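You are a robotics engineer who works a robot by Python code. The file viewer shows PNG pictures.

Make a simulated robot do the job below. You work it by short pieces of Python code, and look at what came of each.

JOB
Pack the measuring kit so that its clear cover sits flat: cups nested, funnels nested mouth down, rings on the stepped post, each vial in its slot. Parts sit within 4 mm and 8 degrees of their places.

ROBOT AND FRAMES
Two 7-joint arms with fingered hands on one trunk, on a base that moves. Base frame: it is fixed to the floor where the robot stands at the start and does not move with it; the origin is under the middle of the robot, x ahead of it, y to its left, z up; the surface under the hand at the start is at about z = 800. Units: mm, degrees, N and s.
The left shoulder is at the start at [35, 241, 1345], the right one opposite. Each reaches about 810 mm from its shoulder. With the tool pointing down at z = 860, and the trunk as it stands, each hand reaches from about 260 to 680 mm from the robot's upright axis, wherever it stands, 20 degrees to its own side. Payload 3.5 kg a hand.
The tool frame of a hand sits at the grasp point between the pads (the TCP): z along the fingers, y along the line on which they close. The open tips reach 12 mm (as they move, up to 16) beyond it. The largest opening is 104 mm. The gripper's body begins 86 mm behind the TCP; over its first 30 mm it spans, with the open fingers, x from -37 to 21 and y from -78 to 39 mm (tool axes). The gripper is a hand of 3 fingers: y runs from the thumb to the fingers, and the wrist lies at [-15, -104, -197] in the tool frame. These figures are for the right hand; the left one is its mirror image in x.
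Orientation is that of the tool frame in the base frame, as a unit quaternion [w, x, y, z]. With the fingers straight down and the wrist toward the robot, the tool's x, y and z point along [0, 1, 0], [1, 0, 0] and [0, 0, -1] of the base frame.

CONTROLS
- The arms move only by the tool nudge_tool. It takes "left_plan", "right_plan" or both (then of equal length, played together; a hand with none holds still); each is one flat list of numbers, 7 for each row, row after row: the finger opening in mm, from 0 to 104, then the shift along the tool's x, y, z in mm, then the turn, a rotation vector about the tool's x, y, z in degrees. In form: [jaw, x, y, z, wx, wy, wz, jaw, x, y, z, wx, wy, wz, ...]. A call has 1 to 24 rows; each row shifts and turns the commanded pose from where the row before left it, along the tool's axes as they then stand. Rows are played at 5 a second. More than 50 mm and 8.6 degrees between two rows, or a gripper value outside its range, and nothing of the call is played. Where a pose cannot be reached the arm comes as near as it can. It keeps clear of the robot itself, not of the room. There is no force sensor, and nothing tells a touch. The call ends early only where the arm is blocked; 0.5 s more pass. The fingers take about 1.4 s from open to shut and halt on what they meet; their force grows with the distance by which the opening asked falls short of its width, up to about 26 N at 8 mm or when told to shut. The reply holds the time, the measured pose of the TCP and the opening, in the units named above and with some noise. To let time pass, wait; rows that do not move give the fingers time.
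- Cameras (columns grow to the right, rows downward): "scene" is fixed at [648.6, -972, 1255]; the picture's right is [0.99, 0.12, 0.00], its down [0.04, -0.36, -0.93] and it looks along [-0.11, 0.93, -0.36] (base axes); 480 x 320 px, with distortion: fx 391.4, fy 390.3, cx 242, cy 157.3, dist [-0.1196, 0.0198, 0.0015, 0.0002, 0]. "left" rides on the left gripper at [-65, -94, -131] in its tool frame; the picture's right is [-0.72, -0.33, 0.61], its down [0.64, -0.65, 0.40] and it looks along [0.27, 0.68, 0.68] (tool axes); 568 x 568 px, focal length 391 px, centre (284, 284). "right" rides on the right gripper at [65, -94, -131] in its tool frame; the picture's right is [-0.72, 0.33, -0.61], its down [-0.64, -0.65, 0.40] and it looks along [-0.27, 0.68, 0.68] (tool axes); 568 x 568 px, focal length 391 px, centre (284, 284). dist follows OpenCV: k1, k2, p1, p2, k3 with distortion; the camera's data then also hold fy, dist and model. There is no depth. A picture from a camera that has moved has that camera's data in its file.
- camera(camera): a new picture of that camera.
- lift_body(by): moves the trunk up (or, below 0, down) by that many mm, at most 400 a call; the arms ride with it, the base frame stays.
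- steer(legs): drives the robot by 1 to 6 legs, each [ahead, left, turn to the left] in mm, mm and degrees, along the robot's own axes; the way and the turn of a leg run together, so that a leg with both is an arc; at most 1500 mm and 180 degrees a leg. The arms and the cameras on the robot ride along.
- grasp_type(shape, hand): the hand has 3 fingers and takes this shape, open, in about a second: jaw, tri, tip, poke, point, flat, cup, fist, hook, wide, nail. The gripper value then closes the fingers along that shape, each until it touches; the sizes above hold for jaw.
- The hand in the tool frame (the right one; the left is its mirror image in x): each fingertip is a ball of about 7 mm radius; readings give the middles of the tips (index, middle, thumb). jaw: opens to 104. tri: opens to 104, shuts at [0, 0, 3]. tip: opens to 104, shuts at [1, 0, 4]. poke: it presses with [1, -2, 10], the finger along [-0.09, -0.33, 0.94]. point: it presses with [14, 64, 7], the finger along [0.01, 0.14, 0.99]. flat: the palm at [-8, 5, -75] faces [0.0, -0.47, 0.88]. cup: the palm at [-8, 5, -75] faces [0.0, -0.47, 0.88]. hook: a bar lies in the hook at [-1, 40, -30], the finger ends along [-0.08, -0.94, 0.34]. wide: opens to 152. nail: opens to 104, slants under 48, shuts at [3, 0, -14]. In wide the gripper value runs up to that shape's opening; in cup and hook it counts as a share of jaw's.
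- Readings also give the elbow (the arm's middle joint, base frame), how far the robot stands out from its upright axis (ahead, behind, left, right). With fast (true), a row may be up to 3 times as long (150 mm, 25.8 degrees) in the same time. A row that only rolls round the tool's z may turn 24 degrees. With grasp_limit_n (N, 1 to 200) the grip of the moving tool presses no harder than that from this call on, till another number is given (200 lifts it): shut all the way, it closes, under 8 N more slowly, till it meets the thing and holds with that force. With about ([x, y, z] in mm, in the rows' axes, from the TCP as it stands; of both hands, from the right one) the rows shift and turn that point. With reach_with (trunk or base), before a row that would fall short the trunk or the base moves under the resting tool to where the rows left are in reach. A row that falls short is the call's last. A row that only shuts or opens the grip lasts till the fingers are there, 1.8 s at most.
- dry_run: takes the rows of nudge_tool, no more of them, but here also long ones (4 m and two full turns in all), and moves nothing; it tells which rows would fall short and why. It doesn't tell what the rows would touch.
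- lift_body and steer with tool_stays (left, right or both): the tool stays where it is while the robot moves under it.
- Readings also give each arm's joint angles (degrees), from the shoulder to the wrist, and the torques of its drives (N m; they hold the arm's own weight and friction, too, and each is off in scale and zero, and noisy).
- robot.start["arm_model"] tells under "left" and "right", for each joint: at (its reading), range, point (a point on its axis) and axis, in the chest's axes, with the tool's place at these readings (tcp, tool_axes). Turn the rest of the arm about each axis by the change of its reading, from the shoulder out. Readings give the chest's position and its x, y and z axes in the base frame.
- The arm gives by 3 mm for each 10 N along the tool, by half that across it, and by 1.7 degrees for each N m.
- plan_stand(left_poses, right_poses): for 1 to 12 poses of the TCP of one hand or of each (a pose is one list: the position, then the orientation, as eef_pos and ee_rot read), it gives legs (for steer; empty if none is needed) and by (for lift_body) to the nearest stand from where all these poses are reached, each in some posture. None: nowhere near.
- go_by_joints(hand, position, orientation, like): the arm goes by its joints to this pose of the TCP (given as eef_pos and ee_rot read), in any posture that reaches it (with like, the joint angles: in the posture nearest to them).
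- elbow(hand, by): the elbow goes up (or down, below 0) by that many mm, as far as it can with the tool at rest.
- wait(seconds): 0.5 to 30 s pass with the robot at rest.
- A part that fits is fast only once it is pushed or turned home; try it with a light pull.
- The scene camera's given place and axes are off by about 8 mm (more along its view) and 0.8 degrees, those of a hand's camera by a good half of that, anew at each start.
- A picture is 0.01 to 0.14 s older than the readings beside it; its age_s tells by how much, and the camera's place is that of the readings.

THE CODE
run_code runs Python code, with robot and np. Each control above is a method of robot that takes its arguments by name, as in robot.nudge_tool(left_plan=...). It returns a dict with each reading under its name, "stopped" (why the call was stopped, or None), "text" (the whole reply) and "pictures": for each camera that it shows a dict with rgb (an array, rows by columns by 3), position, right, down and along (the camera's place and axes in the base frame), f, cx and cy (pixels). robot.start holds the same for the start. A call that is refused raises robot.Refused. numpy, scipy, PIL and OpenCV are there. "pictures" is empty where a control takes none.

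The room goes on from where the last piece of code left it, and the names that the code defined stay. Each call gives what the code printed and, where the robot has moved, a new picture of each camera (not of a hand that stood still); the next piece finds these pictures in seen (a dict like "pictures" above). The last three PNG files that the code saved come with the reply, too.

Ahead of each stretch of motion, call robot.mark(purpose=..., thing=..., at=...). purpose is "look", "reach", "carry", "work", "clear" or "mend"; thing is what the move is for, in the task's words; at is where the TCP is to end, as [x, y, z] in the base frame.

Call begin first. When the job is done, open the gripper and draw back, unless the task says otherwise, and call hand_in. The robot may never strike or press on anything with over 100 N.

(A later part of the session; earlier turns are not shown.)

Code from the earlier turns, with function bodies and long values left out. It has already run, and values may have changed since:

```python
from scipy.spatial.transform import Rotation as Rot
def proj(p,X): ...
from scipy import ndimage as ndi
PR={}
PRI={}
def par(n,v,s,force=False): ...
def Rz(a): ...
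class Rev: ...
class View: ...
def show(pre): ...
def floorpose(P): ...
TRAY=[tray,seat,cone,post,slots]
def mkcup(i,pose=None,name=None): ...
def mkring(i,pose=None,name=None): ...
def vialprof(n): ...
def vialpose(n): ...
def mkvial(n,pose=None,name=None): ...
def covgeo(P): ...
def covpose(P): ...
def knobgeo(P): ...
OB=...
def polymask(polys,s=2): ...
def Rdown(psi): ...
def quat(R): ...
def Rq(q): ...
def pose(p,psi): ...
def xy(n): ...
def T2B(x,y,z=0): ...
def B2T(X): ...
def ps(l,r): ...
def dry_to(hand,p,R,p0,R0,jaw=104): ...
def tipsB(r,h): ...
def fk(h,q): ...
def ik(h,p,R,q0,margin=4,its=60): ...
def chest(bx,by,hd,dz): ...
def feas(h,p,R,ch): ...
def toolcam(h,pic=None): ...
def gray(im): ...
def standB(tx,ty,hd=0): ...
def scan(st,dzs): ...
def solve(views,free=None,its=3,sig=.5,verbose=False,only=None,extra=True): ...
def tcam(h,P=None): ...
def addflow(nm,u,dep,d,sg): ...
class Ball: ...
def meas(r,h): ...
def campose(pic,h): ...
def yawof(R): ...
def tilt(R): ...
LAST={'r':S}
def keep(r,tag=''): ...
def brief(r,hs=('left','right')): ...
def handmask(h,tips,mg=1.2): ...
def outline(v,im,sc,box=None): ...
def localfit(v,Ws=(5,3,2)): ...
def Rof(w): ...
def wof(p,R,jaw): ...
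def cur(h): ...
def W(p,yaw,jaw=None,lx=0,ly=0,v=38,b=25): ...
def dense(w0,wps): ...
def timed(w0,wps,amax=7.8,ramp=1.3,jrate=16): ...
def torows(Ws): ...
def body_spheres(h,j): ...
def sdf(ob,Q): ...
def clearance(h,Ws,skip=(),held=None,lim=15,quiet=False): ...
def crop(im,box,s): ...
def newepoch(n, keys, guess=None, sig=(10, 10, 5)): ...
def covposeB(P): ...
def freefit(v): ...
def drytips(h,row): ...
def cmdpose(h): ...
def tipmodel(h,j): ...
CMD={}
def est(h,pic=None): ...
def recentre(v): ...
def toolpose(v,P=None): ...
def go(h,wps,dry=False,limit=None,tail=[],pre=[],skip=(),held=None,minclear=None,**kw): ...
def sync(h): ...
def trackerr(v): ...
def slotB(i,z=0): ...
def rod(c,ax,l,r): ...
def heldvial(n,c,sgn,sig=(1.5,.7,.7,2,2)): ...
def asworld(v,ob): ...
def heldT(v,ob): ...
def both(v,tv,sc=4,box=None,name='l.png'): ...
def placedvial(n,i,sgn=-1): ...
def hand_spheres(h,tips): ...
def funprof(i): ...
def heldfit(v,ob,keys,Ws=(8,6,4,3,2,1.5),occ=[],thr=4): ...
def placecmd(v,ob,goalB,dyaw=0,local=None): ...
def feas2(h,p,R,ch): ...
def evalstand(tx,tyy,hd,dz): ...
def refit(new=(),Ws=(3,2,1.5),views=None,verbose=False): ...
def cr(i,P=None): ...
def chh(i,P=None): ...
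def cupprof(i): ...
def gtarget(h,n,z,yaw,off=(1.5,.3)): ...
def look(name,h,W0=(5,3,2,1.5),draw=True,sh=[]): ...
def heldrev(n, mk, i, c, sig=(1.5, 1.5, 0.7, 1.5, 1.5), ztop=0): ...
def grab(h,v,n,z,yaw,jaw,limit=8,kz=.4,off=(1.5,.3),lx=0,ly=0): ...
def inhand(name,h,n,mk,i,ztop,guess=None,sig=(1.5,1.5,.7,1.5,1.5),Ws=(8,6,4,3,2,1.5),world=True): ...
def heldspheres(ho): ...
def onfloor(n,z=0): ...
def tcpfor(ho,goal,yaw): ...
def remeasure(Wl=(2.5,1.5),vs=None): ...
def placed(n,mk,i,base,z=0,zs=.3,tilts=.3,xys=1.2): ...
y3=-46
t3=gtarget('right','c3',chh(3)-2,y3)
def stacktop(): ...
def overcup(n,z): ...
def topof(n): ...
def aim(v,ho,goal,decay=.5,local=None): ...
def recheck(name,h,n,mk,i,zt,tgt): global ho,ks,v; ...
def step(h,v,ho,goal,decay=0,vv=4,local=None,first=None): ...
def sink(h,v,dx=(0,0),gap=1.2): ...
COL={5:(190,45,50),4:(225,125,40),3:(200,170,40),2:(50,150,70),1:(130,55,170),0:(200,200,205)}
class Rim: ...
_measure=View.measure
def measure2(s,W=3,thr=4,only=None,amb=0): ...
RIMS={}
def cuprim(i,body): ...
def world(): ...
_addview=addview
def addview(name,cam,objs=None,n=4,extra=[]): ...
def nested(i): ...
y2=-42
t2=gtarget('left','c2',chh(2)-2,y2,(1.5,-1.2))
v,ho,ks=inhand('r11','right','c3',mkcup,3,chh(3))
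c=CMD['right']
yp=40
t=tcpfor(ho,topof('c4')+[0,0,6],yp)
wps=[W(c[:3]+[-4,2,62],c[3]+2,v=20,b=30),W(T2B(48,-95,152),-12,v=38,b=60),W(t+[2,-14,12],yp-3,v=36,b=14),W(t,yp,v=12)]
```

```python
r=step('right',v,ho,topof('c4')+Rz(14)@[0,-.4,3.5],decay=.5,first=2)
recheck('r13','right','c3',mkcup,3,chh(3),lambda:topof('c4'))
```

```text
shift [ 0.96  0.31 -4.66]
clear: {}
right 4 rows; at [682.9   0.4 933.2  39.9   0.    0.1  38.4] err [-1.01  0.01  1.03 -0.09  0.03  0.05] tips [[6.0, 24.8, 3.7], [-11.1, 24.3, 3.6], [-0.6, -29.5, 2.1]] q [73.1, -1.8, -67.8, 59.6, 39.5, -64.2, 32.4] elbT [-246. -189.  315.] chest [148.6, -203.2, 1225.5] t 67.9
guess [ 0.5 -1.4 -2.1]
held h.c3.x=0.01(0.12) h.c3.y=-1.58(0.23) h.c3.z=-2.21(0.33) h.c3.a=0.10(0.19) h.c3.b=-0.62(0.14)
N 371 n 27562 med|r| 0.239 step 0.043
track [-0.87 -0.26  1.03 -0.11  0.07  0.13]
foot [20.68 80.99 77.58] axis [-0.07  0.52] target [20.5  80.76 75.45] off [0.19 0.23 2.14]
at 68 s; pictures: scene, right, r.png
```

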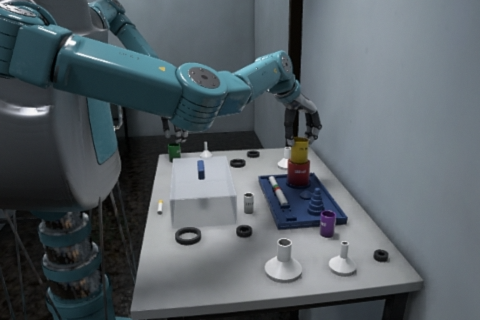

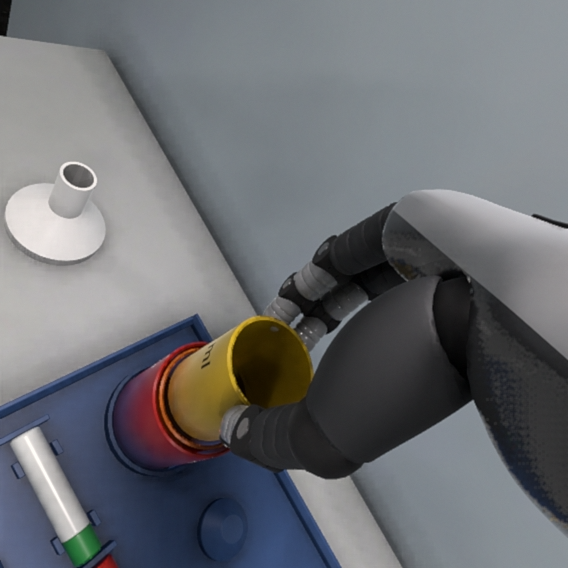

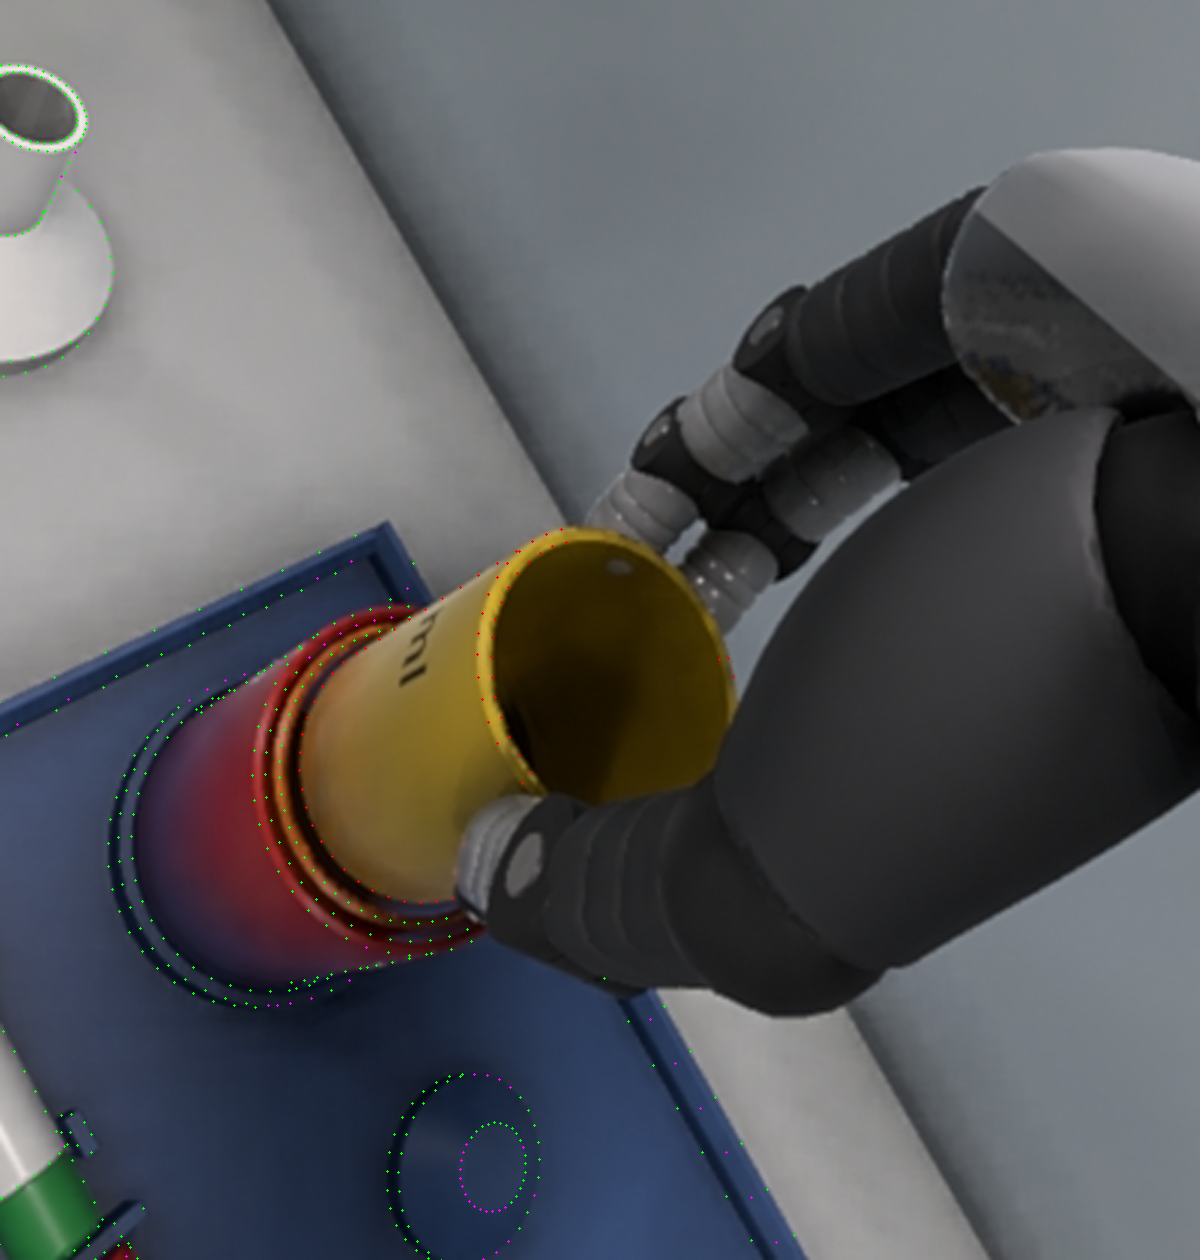

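```python
def insert(h,v,ho,goal,gap=1.2):
    c=CMD[h]; t=aim(v,ho,goal,0); low=max(q[2] for q in LAST['r'][h+'_fingertips'])+7; z=PR['table.z']+PR['tray.fl']+stacktop()+low+gap-trackerr(v)[2]*.5
    print('shift',(t-c[:3]).round(2)[:2])
    return go(h,[W([t[0],t[1],c[2]-.7],c[3],v=1.5,b=.4),W([t[0],t[1],c[2]-7],c[3],v=4,b=2),W([t[0],t[1],z+6],c[3],v=12,b=3),W([t[0],t[1],z],c[3],v=5)])
r=insert('right',v,ho,topof('c4')+Rz(14)@[0,-.1,0])
def heldonly(name,h,n,mk,i,zt):
    global v,ho,ks
    old=np.array([PR[k] for k in ks]); v=addview(name,h); ho,ks=heldrev(n,mk,i,old[:3],(1.5,1.5,1.5,2,2),zt)
    for k,o in zip(ks,old): PR[k]=o
    occ=[]
    p,R=est(h)
    import copy
    for ob in world():
        if ob.solid and isinstance(ob,Rev) and np.linalg.norm(ob.pose(PR)[0][:2]-p[:2])<15:
            q=copy.copy(ob); o,Ro=ob.pose(PR); q.pose=lambda P,o=(o-p)@R,Rr=R.T@Ro:(o,Rr); q.w=0; occ.append(q)
    tv=heldfit(v,ho,ks,(5,3,2,1.5),occ=occ); d=np.array([PR[k] for k in ks])-old; print('slip',d.round(2)); tv.draw(h[0]+'.png',3,(100,140,500,560) if h=='left' else (68,140,468,560)); return d
d=heldonly('r14','right','c3',mkcup,3,chh(3))
```

```text
shift [-0.1  -0.37]
clear: {'c5': (0.1, 'row 7.0 s23'), 'c4': (0.3, 'row 7.0 s23')}
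right 7 rows; at [683.   -1.1 889.   39.9   0.1   0.1  38.4] err [-0.81 -1.09  1.35 -0.1   0.08  0.07] tips [[6.0, 24.8, 3.7], [-11.1, 24.3, 3.6], [-0.6, -29.5, 2.1]] q [72.2, -1.8, -74.7, 55.5, 41.3, -56.8, 34.7] elbT [-247. -191.  309.] chest [149.7, -203.4, 1225.5] t 69.6
held h.c3.x=0.05(0.37) h.c3.y=-1.63(0.79) h.c3.z=-2.24(1.03) h.c3.a=0.12(0.85) h.c3.b=-0.41(0.50)
slip [ 0.04 -0.05 -0.04  0.02  0.21]
at 70 s; pictures: scene, right, r.png
```

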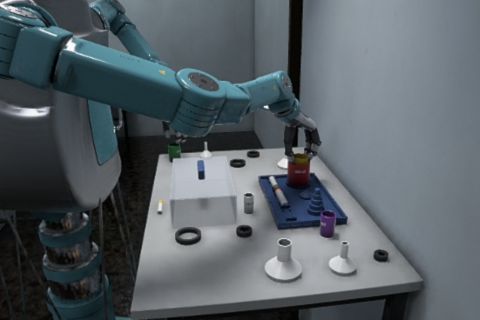

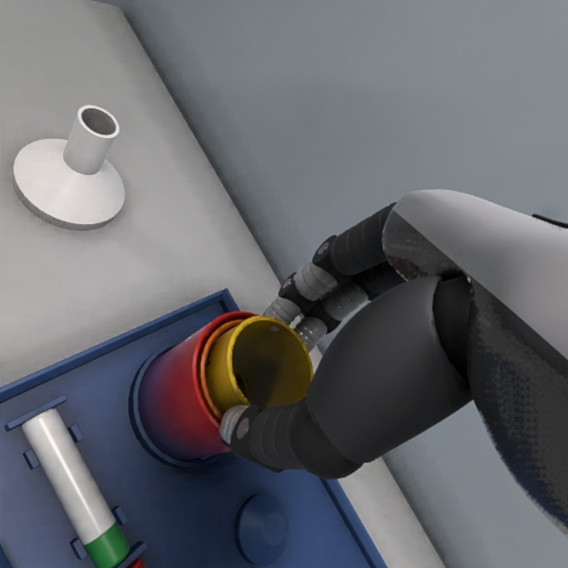

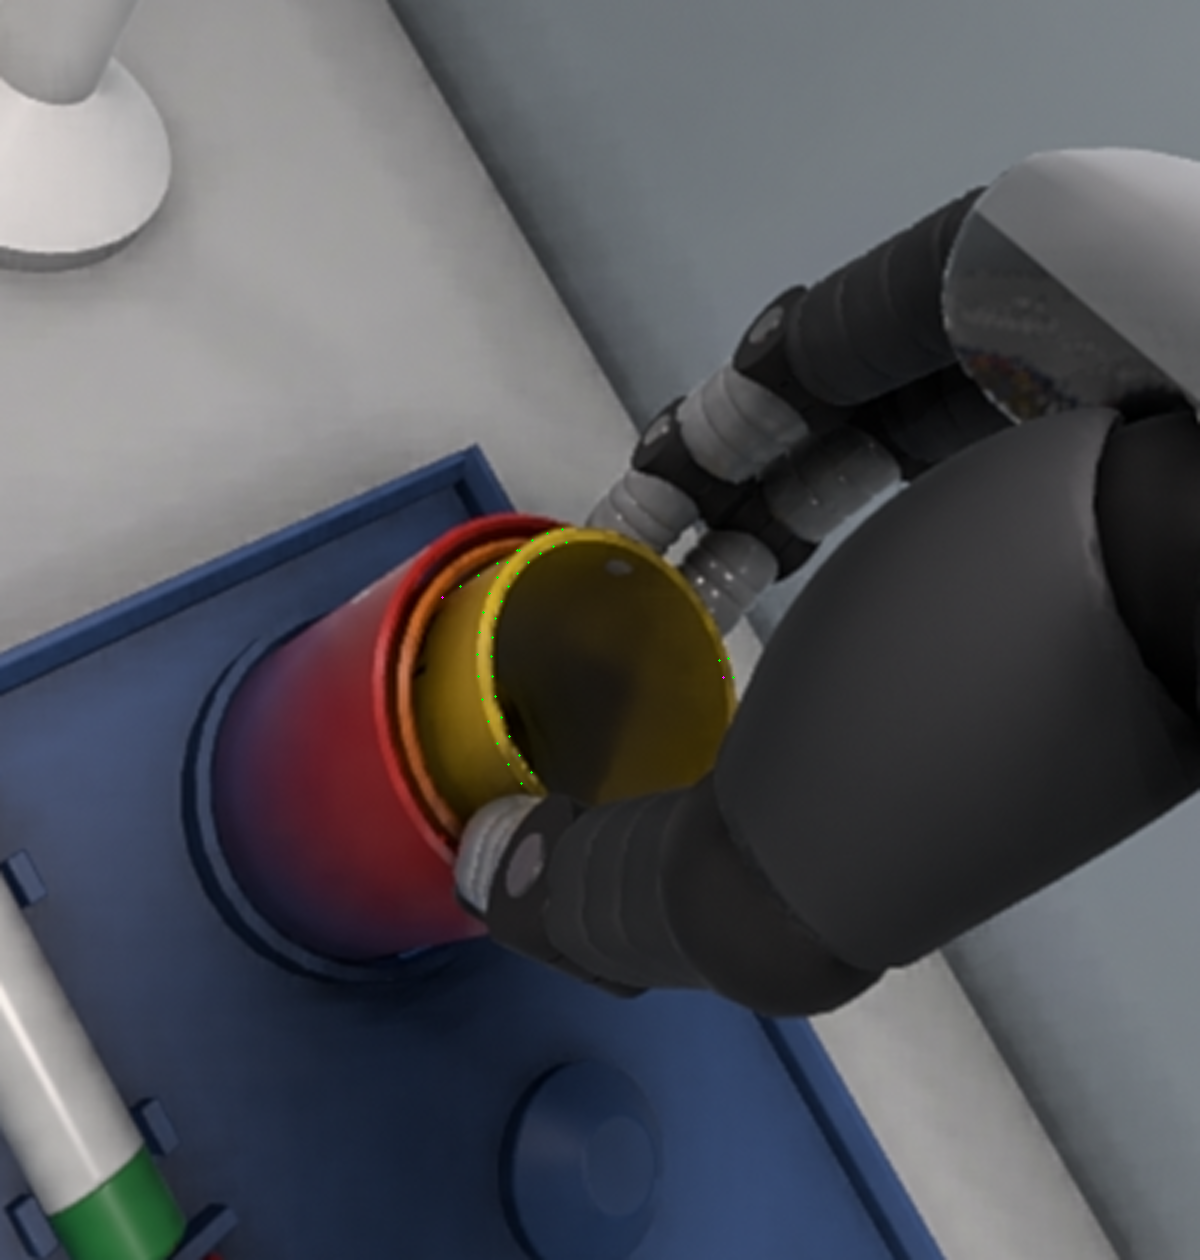

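```python
EP={'n':0}; STACK={5:np.array([PR['p.c5.x'],PR['p.c5.y'],PR['p.c5.z']]),4:np.array([PR['p.c4.x'],PR['p.c4.y'],PR['p.c4.z']])}
def localpose(n):
    o,R=floorpose(PR); return (OB[n].pose(PR)[0]-o)@R
def mkplaced(n,mk,i,xyz,sig,tilts=.15):
    EP['n']+=1; tag=f"q{EP['n']}.{n}."
    for k,v_,s in zip('xyzab',[*xyz,0,0],[sig[0],sig[0],sig[1],tilts,tilts]): par(tag+k,v_,s,True)
    def ps(P):
        o,R=floorpose(P); return o+R@[P[tag+'x'],P[tag+'y'],P[tag+'z']],R@Rot.from_rotvec(np.radians([P[tag+'a'],P[tag+'b'],0])).as_matrix()
    OB[n]=mk(i,ps); OB[n].tag=tag; return OB[n]
def restack(i):
    z5=.9
    for j in range(5,i-1,-1):
        q=localpose(f'c{j}') if j>i else localpose(f'c{j+1}')
        ob=mkplaced(f'c{j}',mkcup,j,[q[0],q[1],z5+4.02*(5-j)],(.8 if j>i else 1.2,.15 if j>i else .5))
        ob.circ=[2]; ob.w=1 if j==5 else 0; RIMS[j]=cuprim(j,ob)
def stacktop(): return .9+chh(5)
def stackshow(): print({j:localpose(f'c{j}').round(2).tolist() for j in sorted(RIMS)})
robot.mark(purpose='clear',thing='yellow cup',at=list(map(float,CMD['right'][:3]+[0,0,20])))
r=go('right',[],tail=[56])
restack(3); v=look('r15','right',W0=(5,4,3,2,1.5),draw=False); stackshow(); v.draw('r.png',6,(150,290,330,460),meas=True)
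c=CMD['right']; y1=14; t1=gtarget('right','c1',chh(1)-2,y1,(1.5,-1.2))
wps=[W(c[:3]+[0,0,16],c[3],56,v=16,b=12),W(T2B(21,-130,100),y1+3,48,b=30),W(t1+[0,0,28],y1,46,v=25)]
robot.mark(purpose='reach',thing='purple cup',at=list(map(float,t1)))
r=go('right',wps,minclear=0)
v1=look('r16','right',sh=['c1.'],draw=False); stackshow()
```

```text
right 1 rows; at [682.7  -0.9 889.1  39.9   0.1   0.1  54.6] err [-1.04 -0.88  1.42 -0.09  0.09  0.07] tips [[6.0, 35.3, 4.5], [-11.4, 35.4, 4.5], [0.1, -36.7, 3.9]] q [72.2, -1.8, -74.6, 55.5, 41.3, -56.8, 34.6] elbT [-247. -191.  309.] chest [149.7, -203.3, 1225.5] t 71.0
N 392 n 28151 med|r| 0.236 step 0.054
track [-0.89 -0.96  0.77 -0.12  0.09  0.11]
{3: [20.24, 79.81, 9.11], 4: [20.4, 80.05, 4.96], 5: [20.59, 80.37, 0.86]}
clear: {'c5': (1.8, 'row 0.0 s79'), 'c4': (3.3, 'row 0.0 s79'), 'c3': (5.5, 'row 0.0 s79')}
right 9 rows; at [ 741.5 -236.6  877.5   14.2   -0.2    0.2   45.2] err [-0.73 -1.96  1.54  0.16 -0.15  0.23] tips [[6.3, 30.2, 3.9], [-10.7, 29.9, 4.5], [0.1, -31.2, 3.4]] q [64.5, 32.3, -69.5, 84.3, 34.3, -65.0, 53.8] elbT [-292. -366.  288.] chest [149.1, -204.3, 1224.7] t 73.3
N 398 n 28658 med|r| 0.234 step 0.062
track [-0.82 -1.83  1.54  0.2  -0.15  0.23]
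c1. x=741.45(0.21) y=-236.42(0.16) r=15.31(0.06) h=49.62(0.12) rb=14.32(0.08)
{3: [20.24, 79.8, 9.11], 4: [20.4, 80.05, 4.96], 5: [20.59, 80.37, 0.86]}
at 73 s; pictures: scene, right, r.png
```

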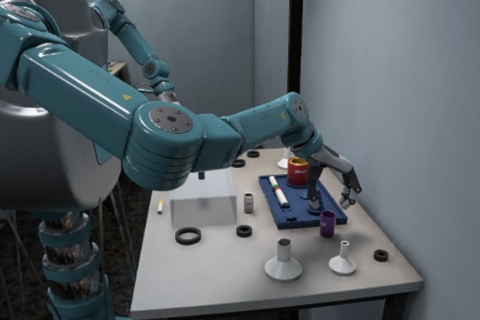

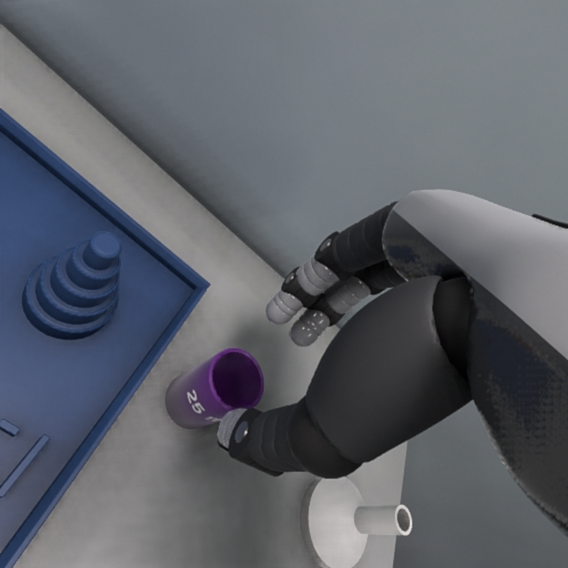

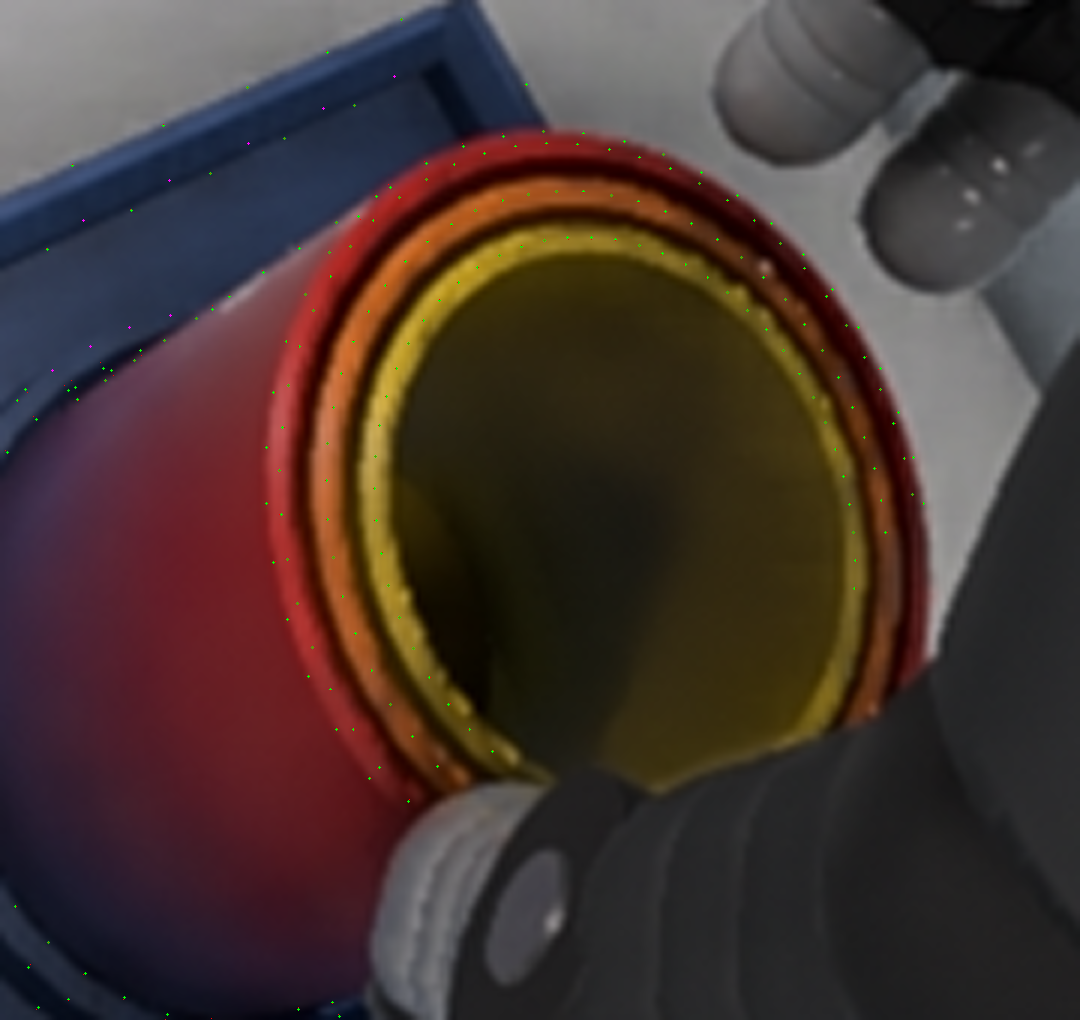

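```python
v=look('l17','left',sh=['c2.'],draw=False)
robot.mark(purpose='reach',thing='green cup',at=list(map(float,t2)))
r=grab('left',v,'c2',chh(2)-2,y2,52,off=(1.5,-1.2)); OB.pop('c2')
v,ho,ks=inhand('l18','left','c2',mkcup,2,chh(2))
c=CMD['left']; yp=-16; t=tcpfor(ho,topof('c3')+Rz(14)@[0,0,6],yp)
wps=[W(c[:3]+[6,-3,40],c[3],v=18,b=25),W(T2B(-190,265,138),-34,v=42,b=70),W(t+[-12,5,12],yp,v=40,b=16),W(t,yp,v=10)]
Ws=go('left',wps,held=heldspheres(ho),dry=True)
```

```text
N 404 n 29707 med|r| 0.235 step 0.06
track [ 0.15  1.17  0.37  0.05 -0.05  0.12]
c2. x=293.52(0.27) y=158.28(0.22) r=19.07(0.14) h=54.43(0.75) rb=19.04(0.18)
clear: {}
left 6 rows; at [294.6 155.7 851.6 -41.9  -0.1   0.1  31.5] err [ 1.25  0.12 -0.14  0.07 -0.1   0.1 ] tips [[-5.6, 21.4, 4.0], [10.3, 20.0, 4.0], [0.0, -26.8, 3.4]] q [22.0, 97.4, -65.1, 131.4, 77.7, -13.6, -25.6] elbT [-516.  556.  437.] chest [149.1, -204.4, 1224.7] t 75.8
guess [ 1.3 -2.5 -2.3]
held h.c2.x=1.47(0.19) h.c2.y=-2.50(0.32) h.c2.z=-2.57(0.48) h.c2.a=-0.01(0.24) h.c2.b=-0.08(0.16)
N 410 n 30456 med|r| 0.236 step 0.04
track [ 1.11  0.24 -0.32  0.05 -0.05  0.1 ]
clear: {'c5': (10.2, 'row 15.0 s112'), 'c4': (7.8, 'row 15.0 s114'), 'c3': (6.2, 'row 15.0 s119'), 'table': (0.4, 'row 0.0 s104')}
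DRY 15 every row is in reach
at 76 s; pictures: scene, left, l.png
```

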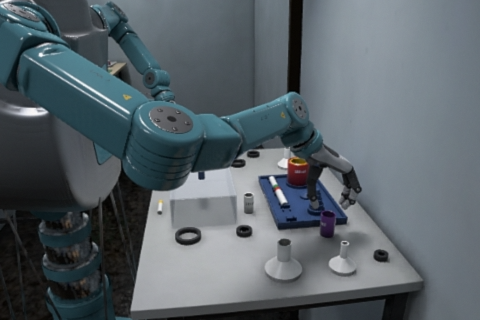

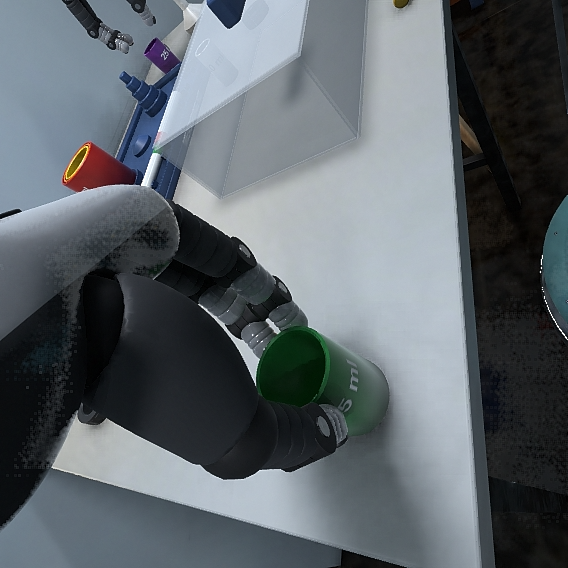

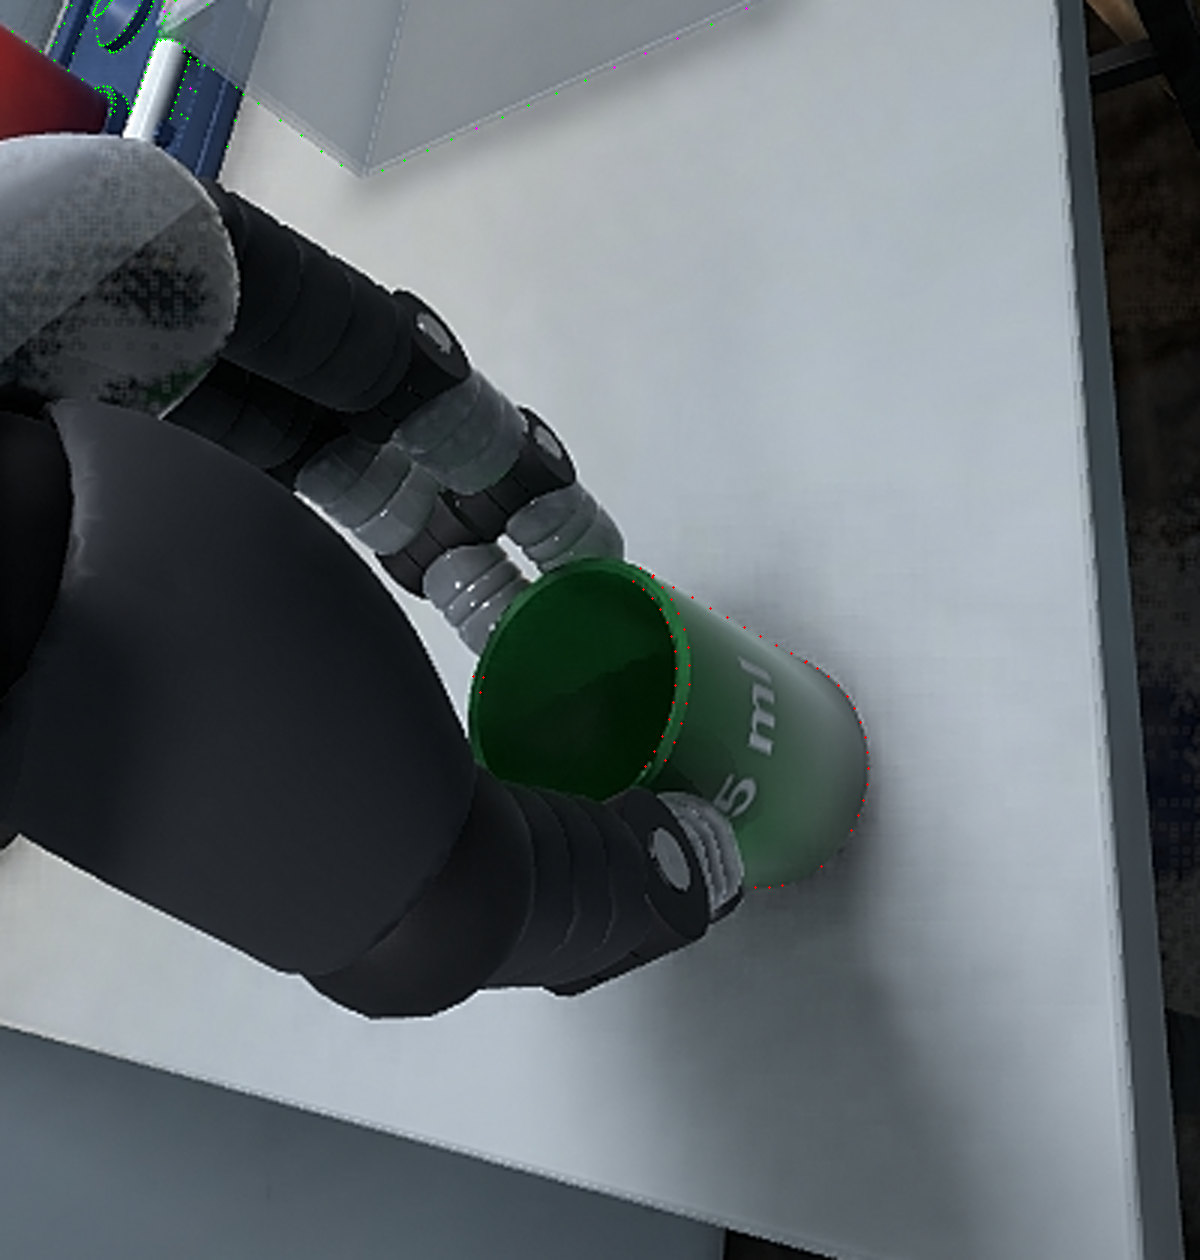

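```python
t=t+[-1.6,-.3,0]
wps=[W(c[:3]+[6,-3,40],c[3],v=18,b=25),W(T2B(-190,265,138),-34,v=42,b=70),W(t+[-12,5,12],yp,v=40,b=16),W(t,yp,v=10)]
robot.mark(purpose='carry',thing='green cup',at=list(map(float,t-[0,0,46])))
r=go('left',wps,held=heldspheres(ho),minclear=3)
recheck('l19','left','c2',mkcup,2,chh(2),lambda:topof('c3')); stackshow()
```

```text
clear: {'c5': (9.1, 'row 15.0 s110'), 'c4': (7.1, 'row 15.0 s109'), 'c3': (6.0, 'row 15.0 s108'), 'table': (0.4, 'row 0.0 s104')}
left 15 rows; at [681.9  -6.2 933.2 -16.1   0.1   0.1  30.2] err [-0.44 -1.37  0.66 -0.06  0.06  0.06] tips [[-5.6, 21.4, 4.0], [10.3, 20.0, 4.0], [-0.1, -24.9, 1.9]] q [64.8, 18.6, -56.6, 79.1, 44.4, -68.0, 18.2] elbT [-267.  326.  281.] chest [150.6, -203.3, 1226.0] t 79.2
guess [ 1.5 -2.5 -2.6]
held h.c2.x=1.75(0.14) h.c2.y=-1.53(0.24) h.c2.z=-2.72(0.34) h.c2.a=0.55(0.21) h.c2.b=0.05(0.16)
N 416 n 31343 med|r| 0.234 step 0.042
track [-0.41 -1.3   0.85 -0.06  0.06 -0.02]
foot [18.57 78.95 82.19] axis [ 0.52 -0.33] target [20.28 79.78 75.24] off [-1.72 -0.83  6.95]
{3: [20.33, 79.76, 9.01], 4: [20.43, 79.99, 4.95], 5: [20.58, 80.39, 0.87]}
at 79 s; pictures: scene, left, l.png
```

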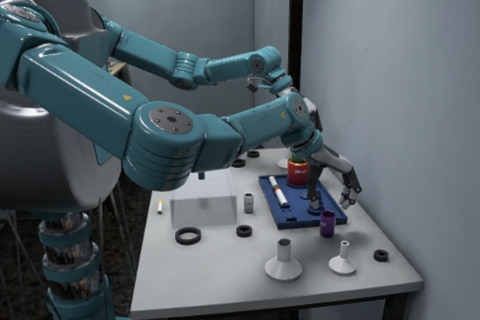

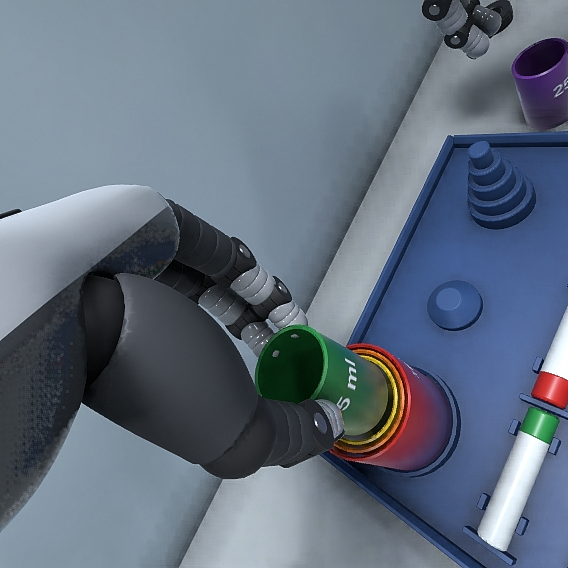

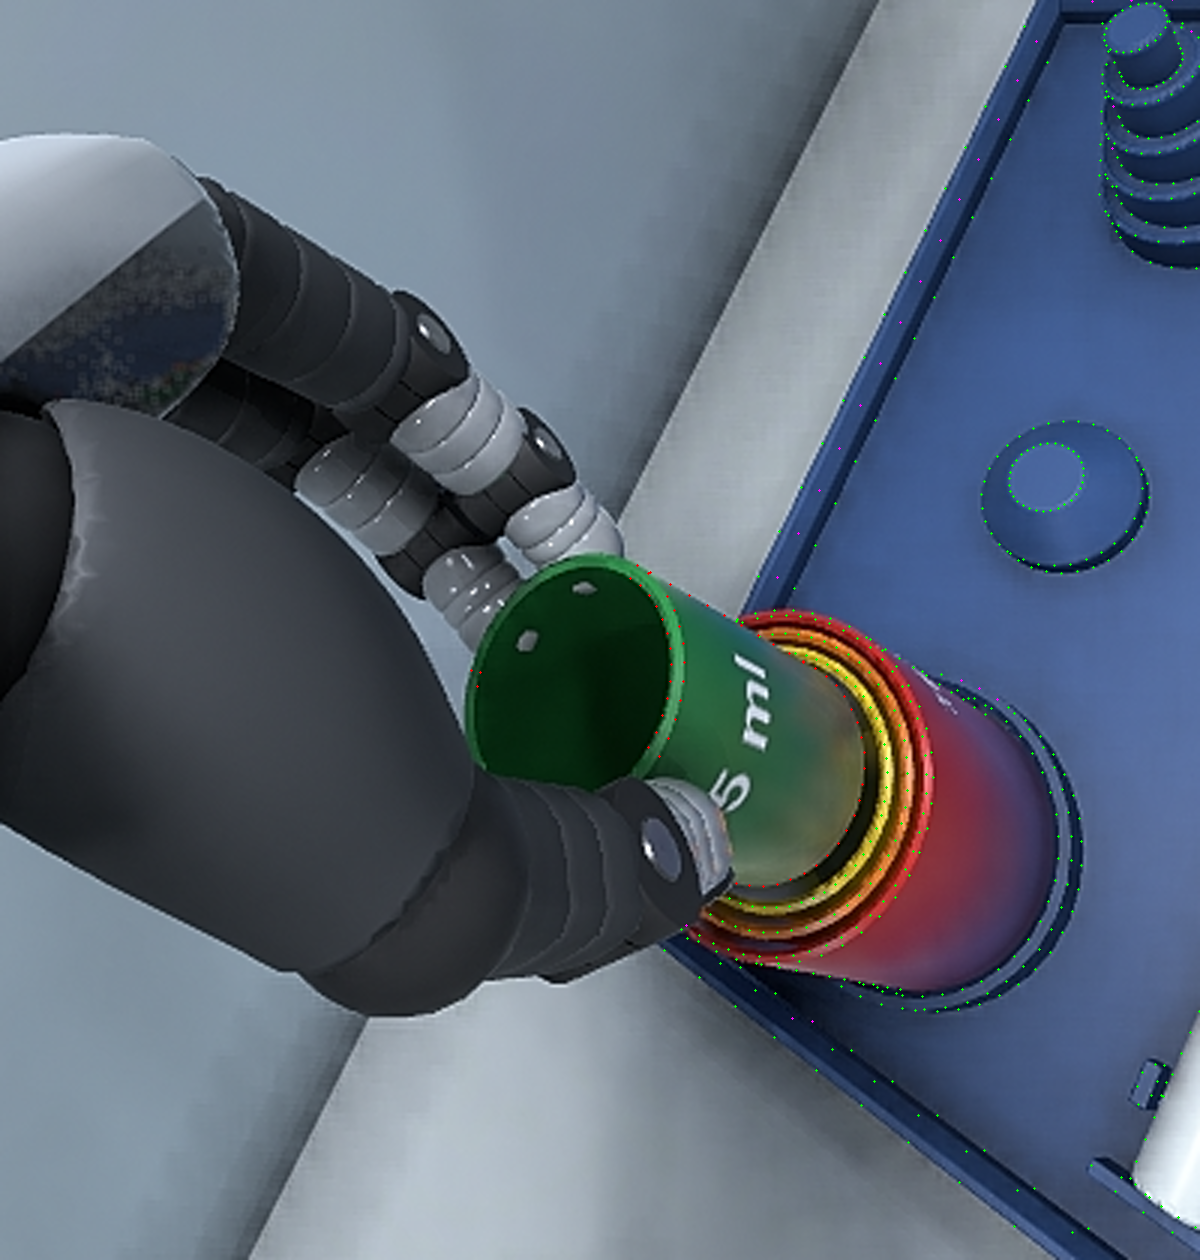

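```python
r=step('left',v,ho,topof('c3')+Rz(14)@[.2,.1,3],decay=.3,first=2)
recheck('l20','left','c2',mkcup,2,chh(2),lambda:topof('c3'))
off=heldT(v,ho)[0]-B2T(topof('c3'))
if np.hypot(*off[:2])<1.1:
    r=insert('left',v,ho,topof('c3')+Rz(14)@[.2,.1,0]); d=heldonly('l21','left','c2',mkcup,2,chh(2))
```

```text
shift [ 1.51  0.97 -3.95]
clear: {}
left 4 rows; at [684.3  -4.  928.5 -16.    0.1  -0.   30.2] err [ 0.43 -0.1  -0.14  0.04  0.11 -0.05] tips [[-5.6, 21.4, 4.0], [10.3, 20.0, 4.0], [-0.1, -24.9, 1.9]] q [64.5, 18.4, -56.6, 77.8, 44.4, -67.0, 17.5] elbT [-269.  326.  282.] chest [150.6, -203.3, 1226.0] t 80.3
guess [ 1.8 -1.5 -2.7]
held h.c2.x=1.75(0.14) h.c2.y=-1.56(0.24) h.c2.z=-2.79(0.34) h.c2.a=0.49(0.21) h.c2.b=0.02(0.15)
N 422 n 32170 med|r| 0.233 step 0.044
track [ 0.67 -0.07 -0.34 -0.04  0.05 -0.04]
foot [21.65 80.39 77.11] axis [ 0.47 -0.25] target [20.29 79.75 75.28] off [1.35 0.64 1.83]
at 80 s; pictures: scene, left, l.png
```

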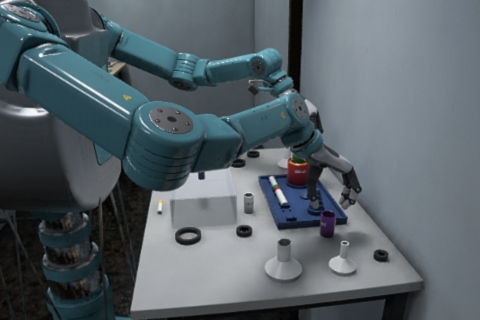

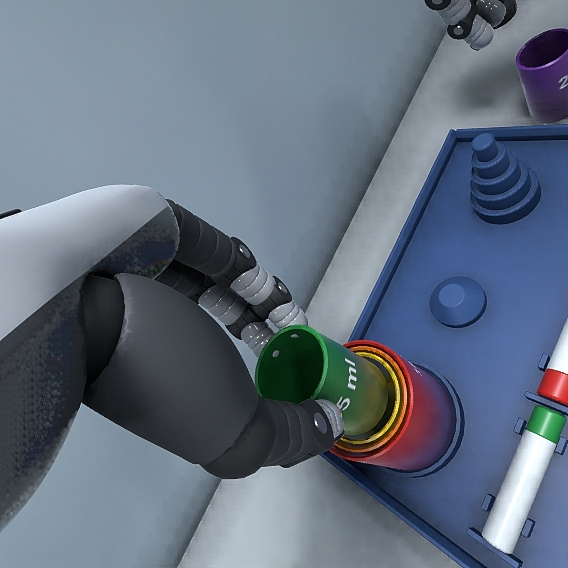

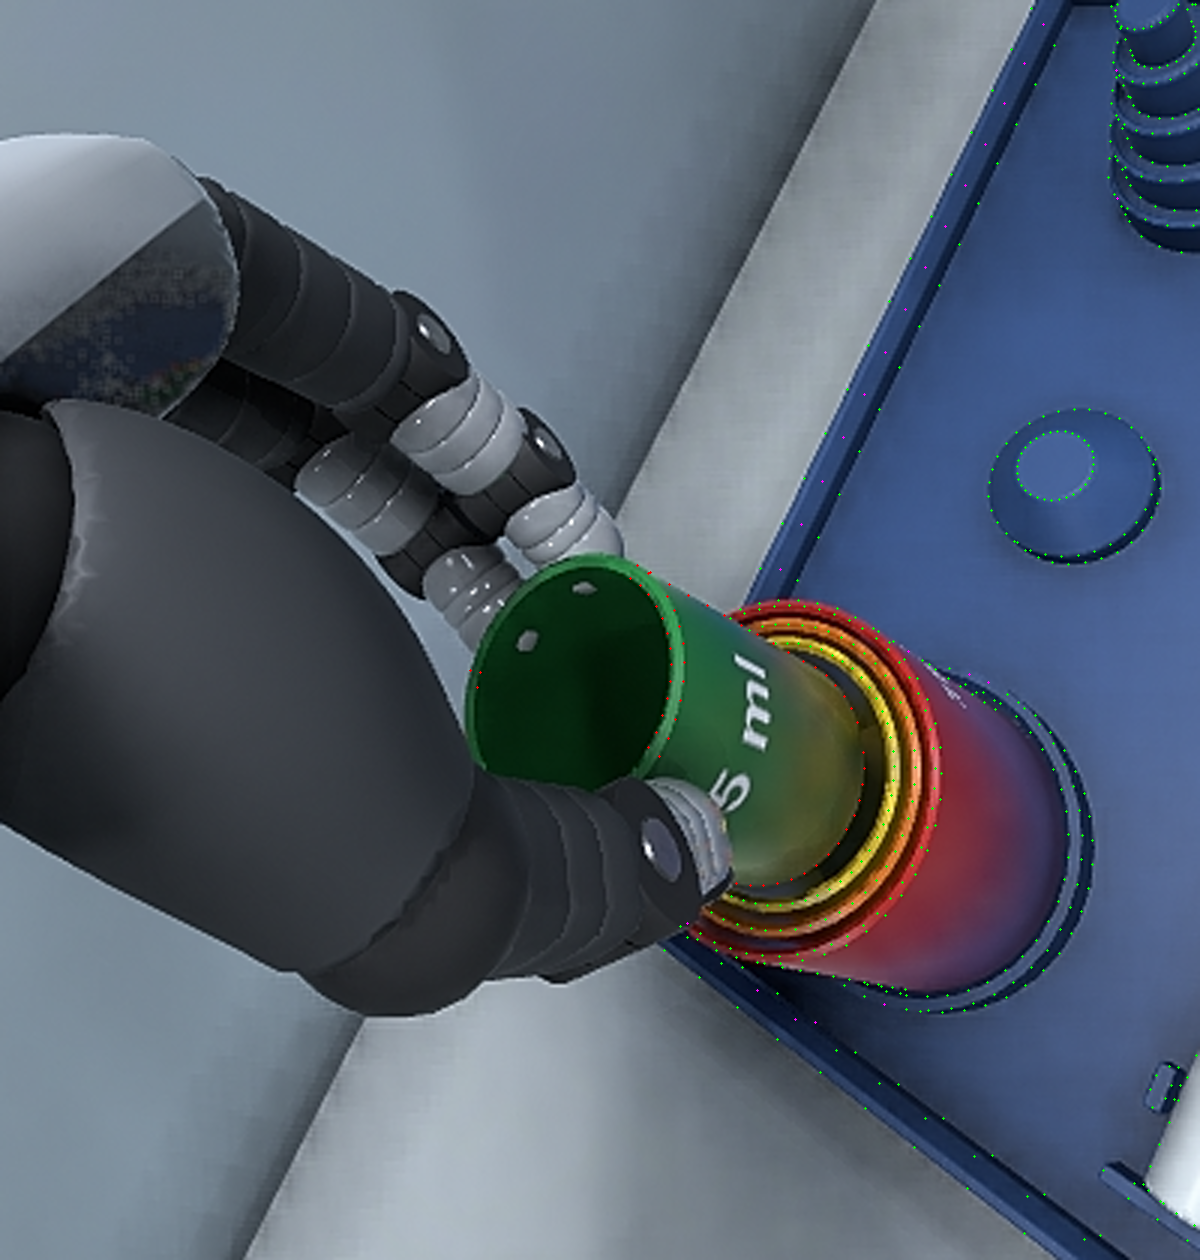

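```python
SE={'left':np.array([.9,-.15]),'right':np.array([-.85,-.7])}
r=insert('left',v,ho,topof('c3')+Rz(14)@[0,.1,0]); d=heldonly('l21','left','c2',mkcup,2,chh(2))
if np.abs(d[:3]).max()<1.5 and np.abs(d[3:]).max()<3:
    robot.mark(purpose='clear',thing='green cup',at=list(map(float,CMD['left'][:3]+[0,0,20])))
    r=go('left',[],tail=[50])
    restack(2); v=look('l22','left',W0=(5,4,3,2,1.5),draw=False); stackshow(); v.draw('l.png',6,(240,290,420,460),meas=True)
```

```text
shift [-1.18 -0.85]
clear: {'c5': (1.3, 'row 7.0 s23'), 'c4': (0.6, 'row 7.0 s23'), 'c3': (0.7, 'row 7.0 s23')}
left 7 rows; at [683.3  -4.2 888.7 -15.9   0.1  -0.   30.2] err [ 0.61  0.58  0.42  0.06  0.05 -0.01] tips [[-5.6, 21.4, 4.0], [10.3, 20.0, 4.0], [-0.1, -24.9, 1.9]] q [61.2, 17.5, -57.5, 74.5, 42.3, -62.0, 16.3] elbT [-274.  323.  268.] chest [150.6, -203.3, 1226.0] t 82.0
held h.c2.x=1.64(0.42) h.c2.y=-1.40(0.81) h.c2.z=-2.75(1.04) h.c2.a=0.11(0.81) h.c2.b=-0.15(0.48)
slip [-0.1   0.16  0.04 -0.38 -0.17]
left 1 rows; at [683.3  -4.3 888.8 -15.9   0.   -0.   48.9] err [ 0.58  0.43  0.49  0.06  0.04 -0.01] tips [[-5.9, 32.2, 3.9], [10.6, 31.9, 3.7], [-0.3, -32.9, 3.3]] q [61.2, 17.5, -57.5, 74.5, 42.3, -62.0, 16.3] elbT [-274.  323.  268.] chest [150.5, -203.4, 1226.0] t 83.6
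N 448 n 32956 med|r| 0.231 step 0.055
track [ 1.29  0.44  0.51 -0.04 -0.01  0.04]
{2: [19.65, 80.69, 12.86], 3: [19.88, 80.16, 8.91], 4: [20.41, 79.88, 4.92], 5: [20.68, 80.33, 0.84]}
at 84 s; pictures: scene, left, l.png
```

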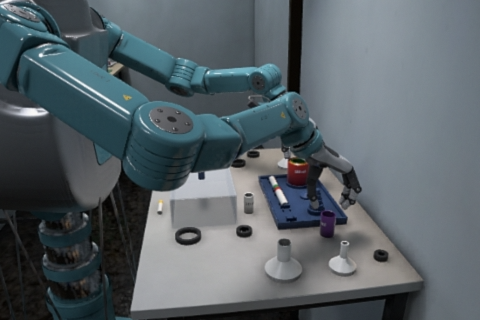

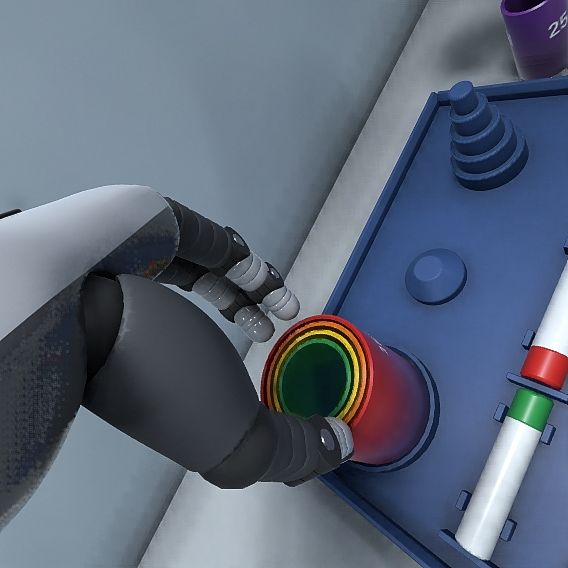

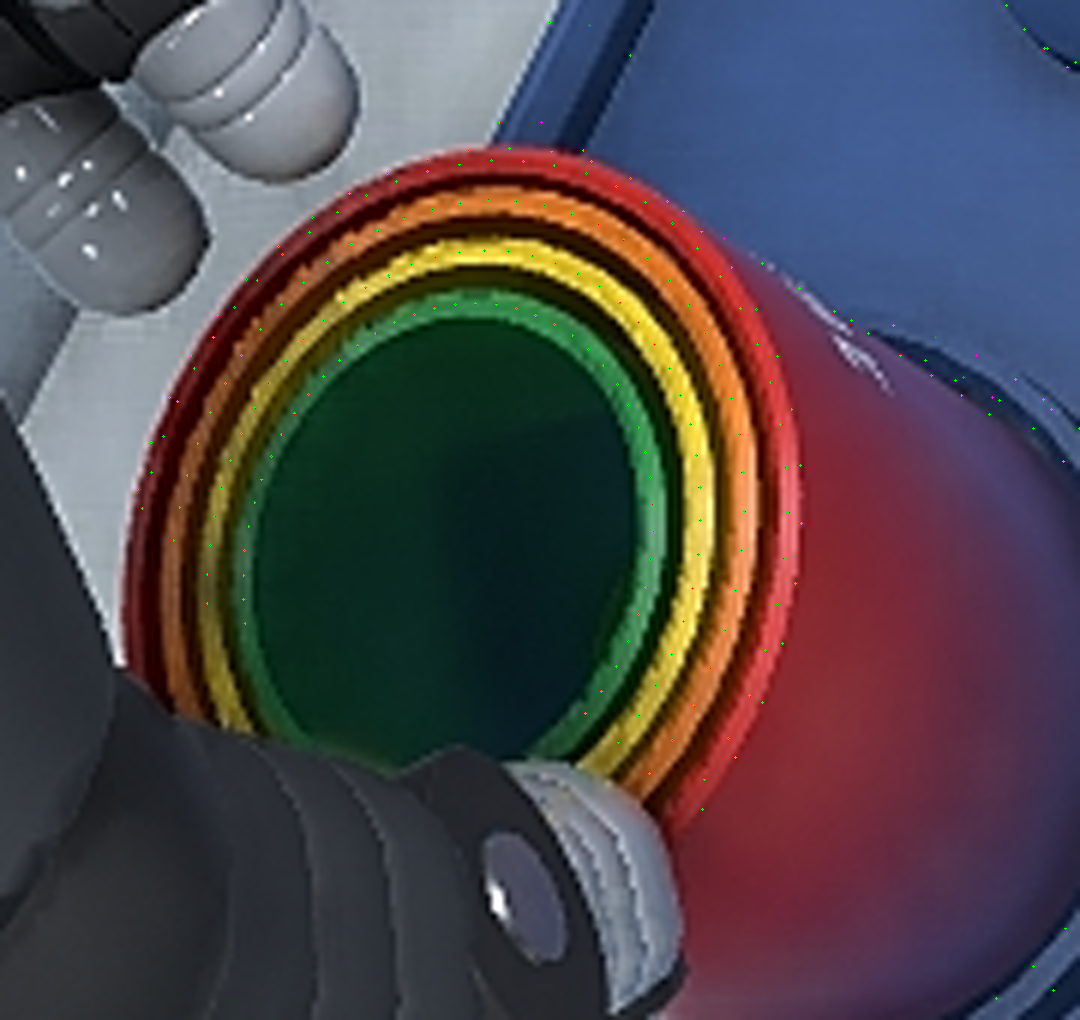

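```python
c=CMD['left']; yf0=-16; tf0=gtarget('left','f0',PR['f0.h']-4,yf0,(2.4,.5))
wps=[W(c[:3]+[0,0,16],c[3],50,v=16,b=12),W(T2B(-180,305,98),yf0,30,b=40),W(tf0+[0,0,26],yf0,26,v=25)]
robot.mark(purpose='reach',thing='smallest funnel',at=list(map(float,tf0)))
r=go('left',wps,minclear=0)
look('l23','left',sh=['f0.'])
v=look('r17','right',sh=['c1.'],draw=False)
robot.mark(purpose='reach',thing='purple cup',at=list(map(float,t1)))
r=grab('right',v,'c1',chh(1)-2,y1,44,off=(1.5,-1.2)); OB.pop('c1')
v,ho,ks=inhand('r18','right','c1',mkcup,1,chh(1))
c=CMD['right']; yp=40; t=tcpfor(ho,topof('c2')+[0,0,6],yp)-np.r_[SE['right'],0]
wps=[W(c[:3]+[0,2,66],c[3]+2,v=20,b=28),W(T2B(21,-60,143),28,v=38,b=50),W(t+[2,-14,10],yp-1,v=36,b=14),W(t,yp,v=10)]
Ws=go('right',wps,held=heldspheres(ho),dry=True)
```

```text
clear: {'c5': (1.9, 'row 0.0 s23'), 'c4': (3.2, 'row 0.0 s79'), 'c3': (5.0, 'row 0.0 s79'), 'c2': (7.3, 'row 0.0 s79')}
left 13 rows; at [387.3 192.9 874.6 -16.1  -0.1   0.   25.6] err [-0.04 -0.82  0.42 -0.05 -0.13  0.03] tips [[-5.9, 19.3, 3.9], [10.6, 19.6, 4.3], [0.0, -17.8, 2.1]] q [22.4, 88.7, -49.7, 127.1, 50.7, -29.2, 24.7] elbT [-498.  553.  400.] chest [150.4, -203.4, 1226.5] t 86.7
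N 454 n 33736 med|r| 0.231 step 0.065
track [ 0.08 -0.73  0.36 -0.05 -0.08  0.07]
f0. x=388.49(0.25) y=195.97(0.20) r=20.96(0.07) rs=3.99(0.06) hc=24.31(0.34) h=51.26(0.22)
N 460 n 34242 med|r| 0.23 step 0.064
track [-0.88 -1.84  1.53  0.24 -0.17  0.2 ]
c1. x=741.43(0.21) y=-236.44(0.15) r=15.31(0.06) h=49.62(0.12) rb=14.32(0.08)
clear: {}
right 6 rows; at [ 742.6 -234.8  847.5   14.2   -0.2    0.2   25.2] err [-0.22 -1.44  0.15  0.2  -0.2   0.16] tips [[6.4, 16.9, 3.5], [-11.1, 17.3, 3.9], [0.0, -22.5, 2.5]] q [62.1, 30.3, -70.1, 80.0, 31.9, -61.1, 53.9] elbT [-295. -355.  280.] chest [150.4, -203.4, 1226.5] t 89.2
guess [-1.3 -1.5 -2.5]
held h.c1.x=-2.56(0.26) h.c1.y=-1.81(0.41) h.c1.z=-2.70(0.61) h.c1.a=0.12(0.32) h.c1.b=1.47(0.24)
N 466 n 34648 med|r| 0.229 step 0.044
track [ 0.15 -0.71 -0.03  0.25 -0.24  0.17]
clear: {'tray': (14.2, 'row 1.5 s120'), 'c5': (12.3, 'row 10.5 s127'), 'c4': (10.0, 'row 12.0 s134'), 'c3': (7.5, 'row 12.0 s132'), 'c2': (5.7, 'row 12.0 s129'), 'table': (-0.3, 'row 0.0 s128')}
DRY 12 every row is in reach
at 89 s; pictures: scene, right, left, l.png, r.png
```

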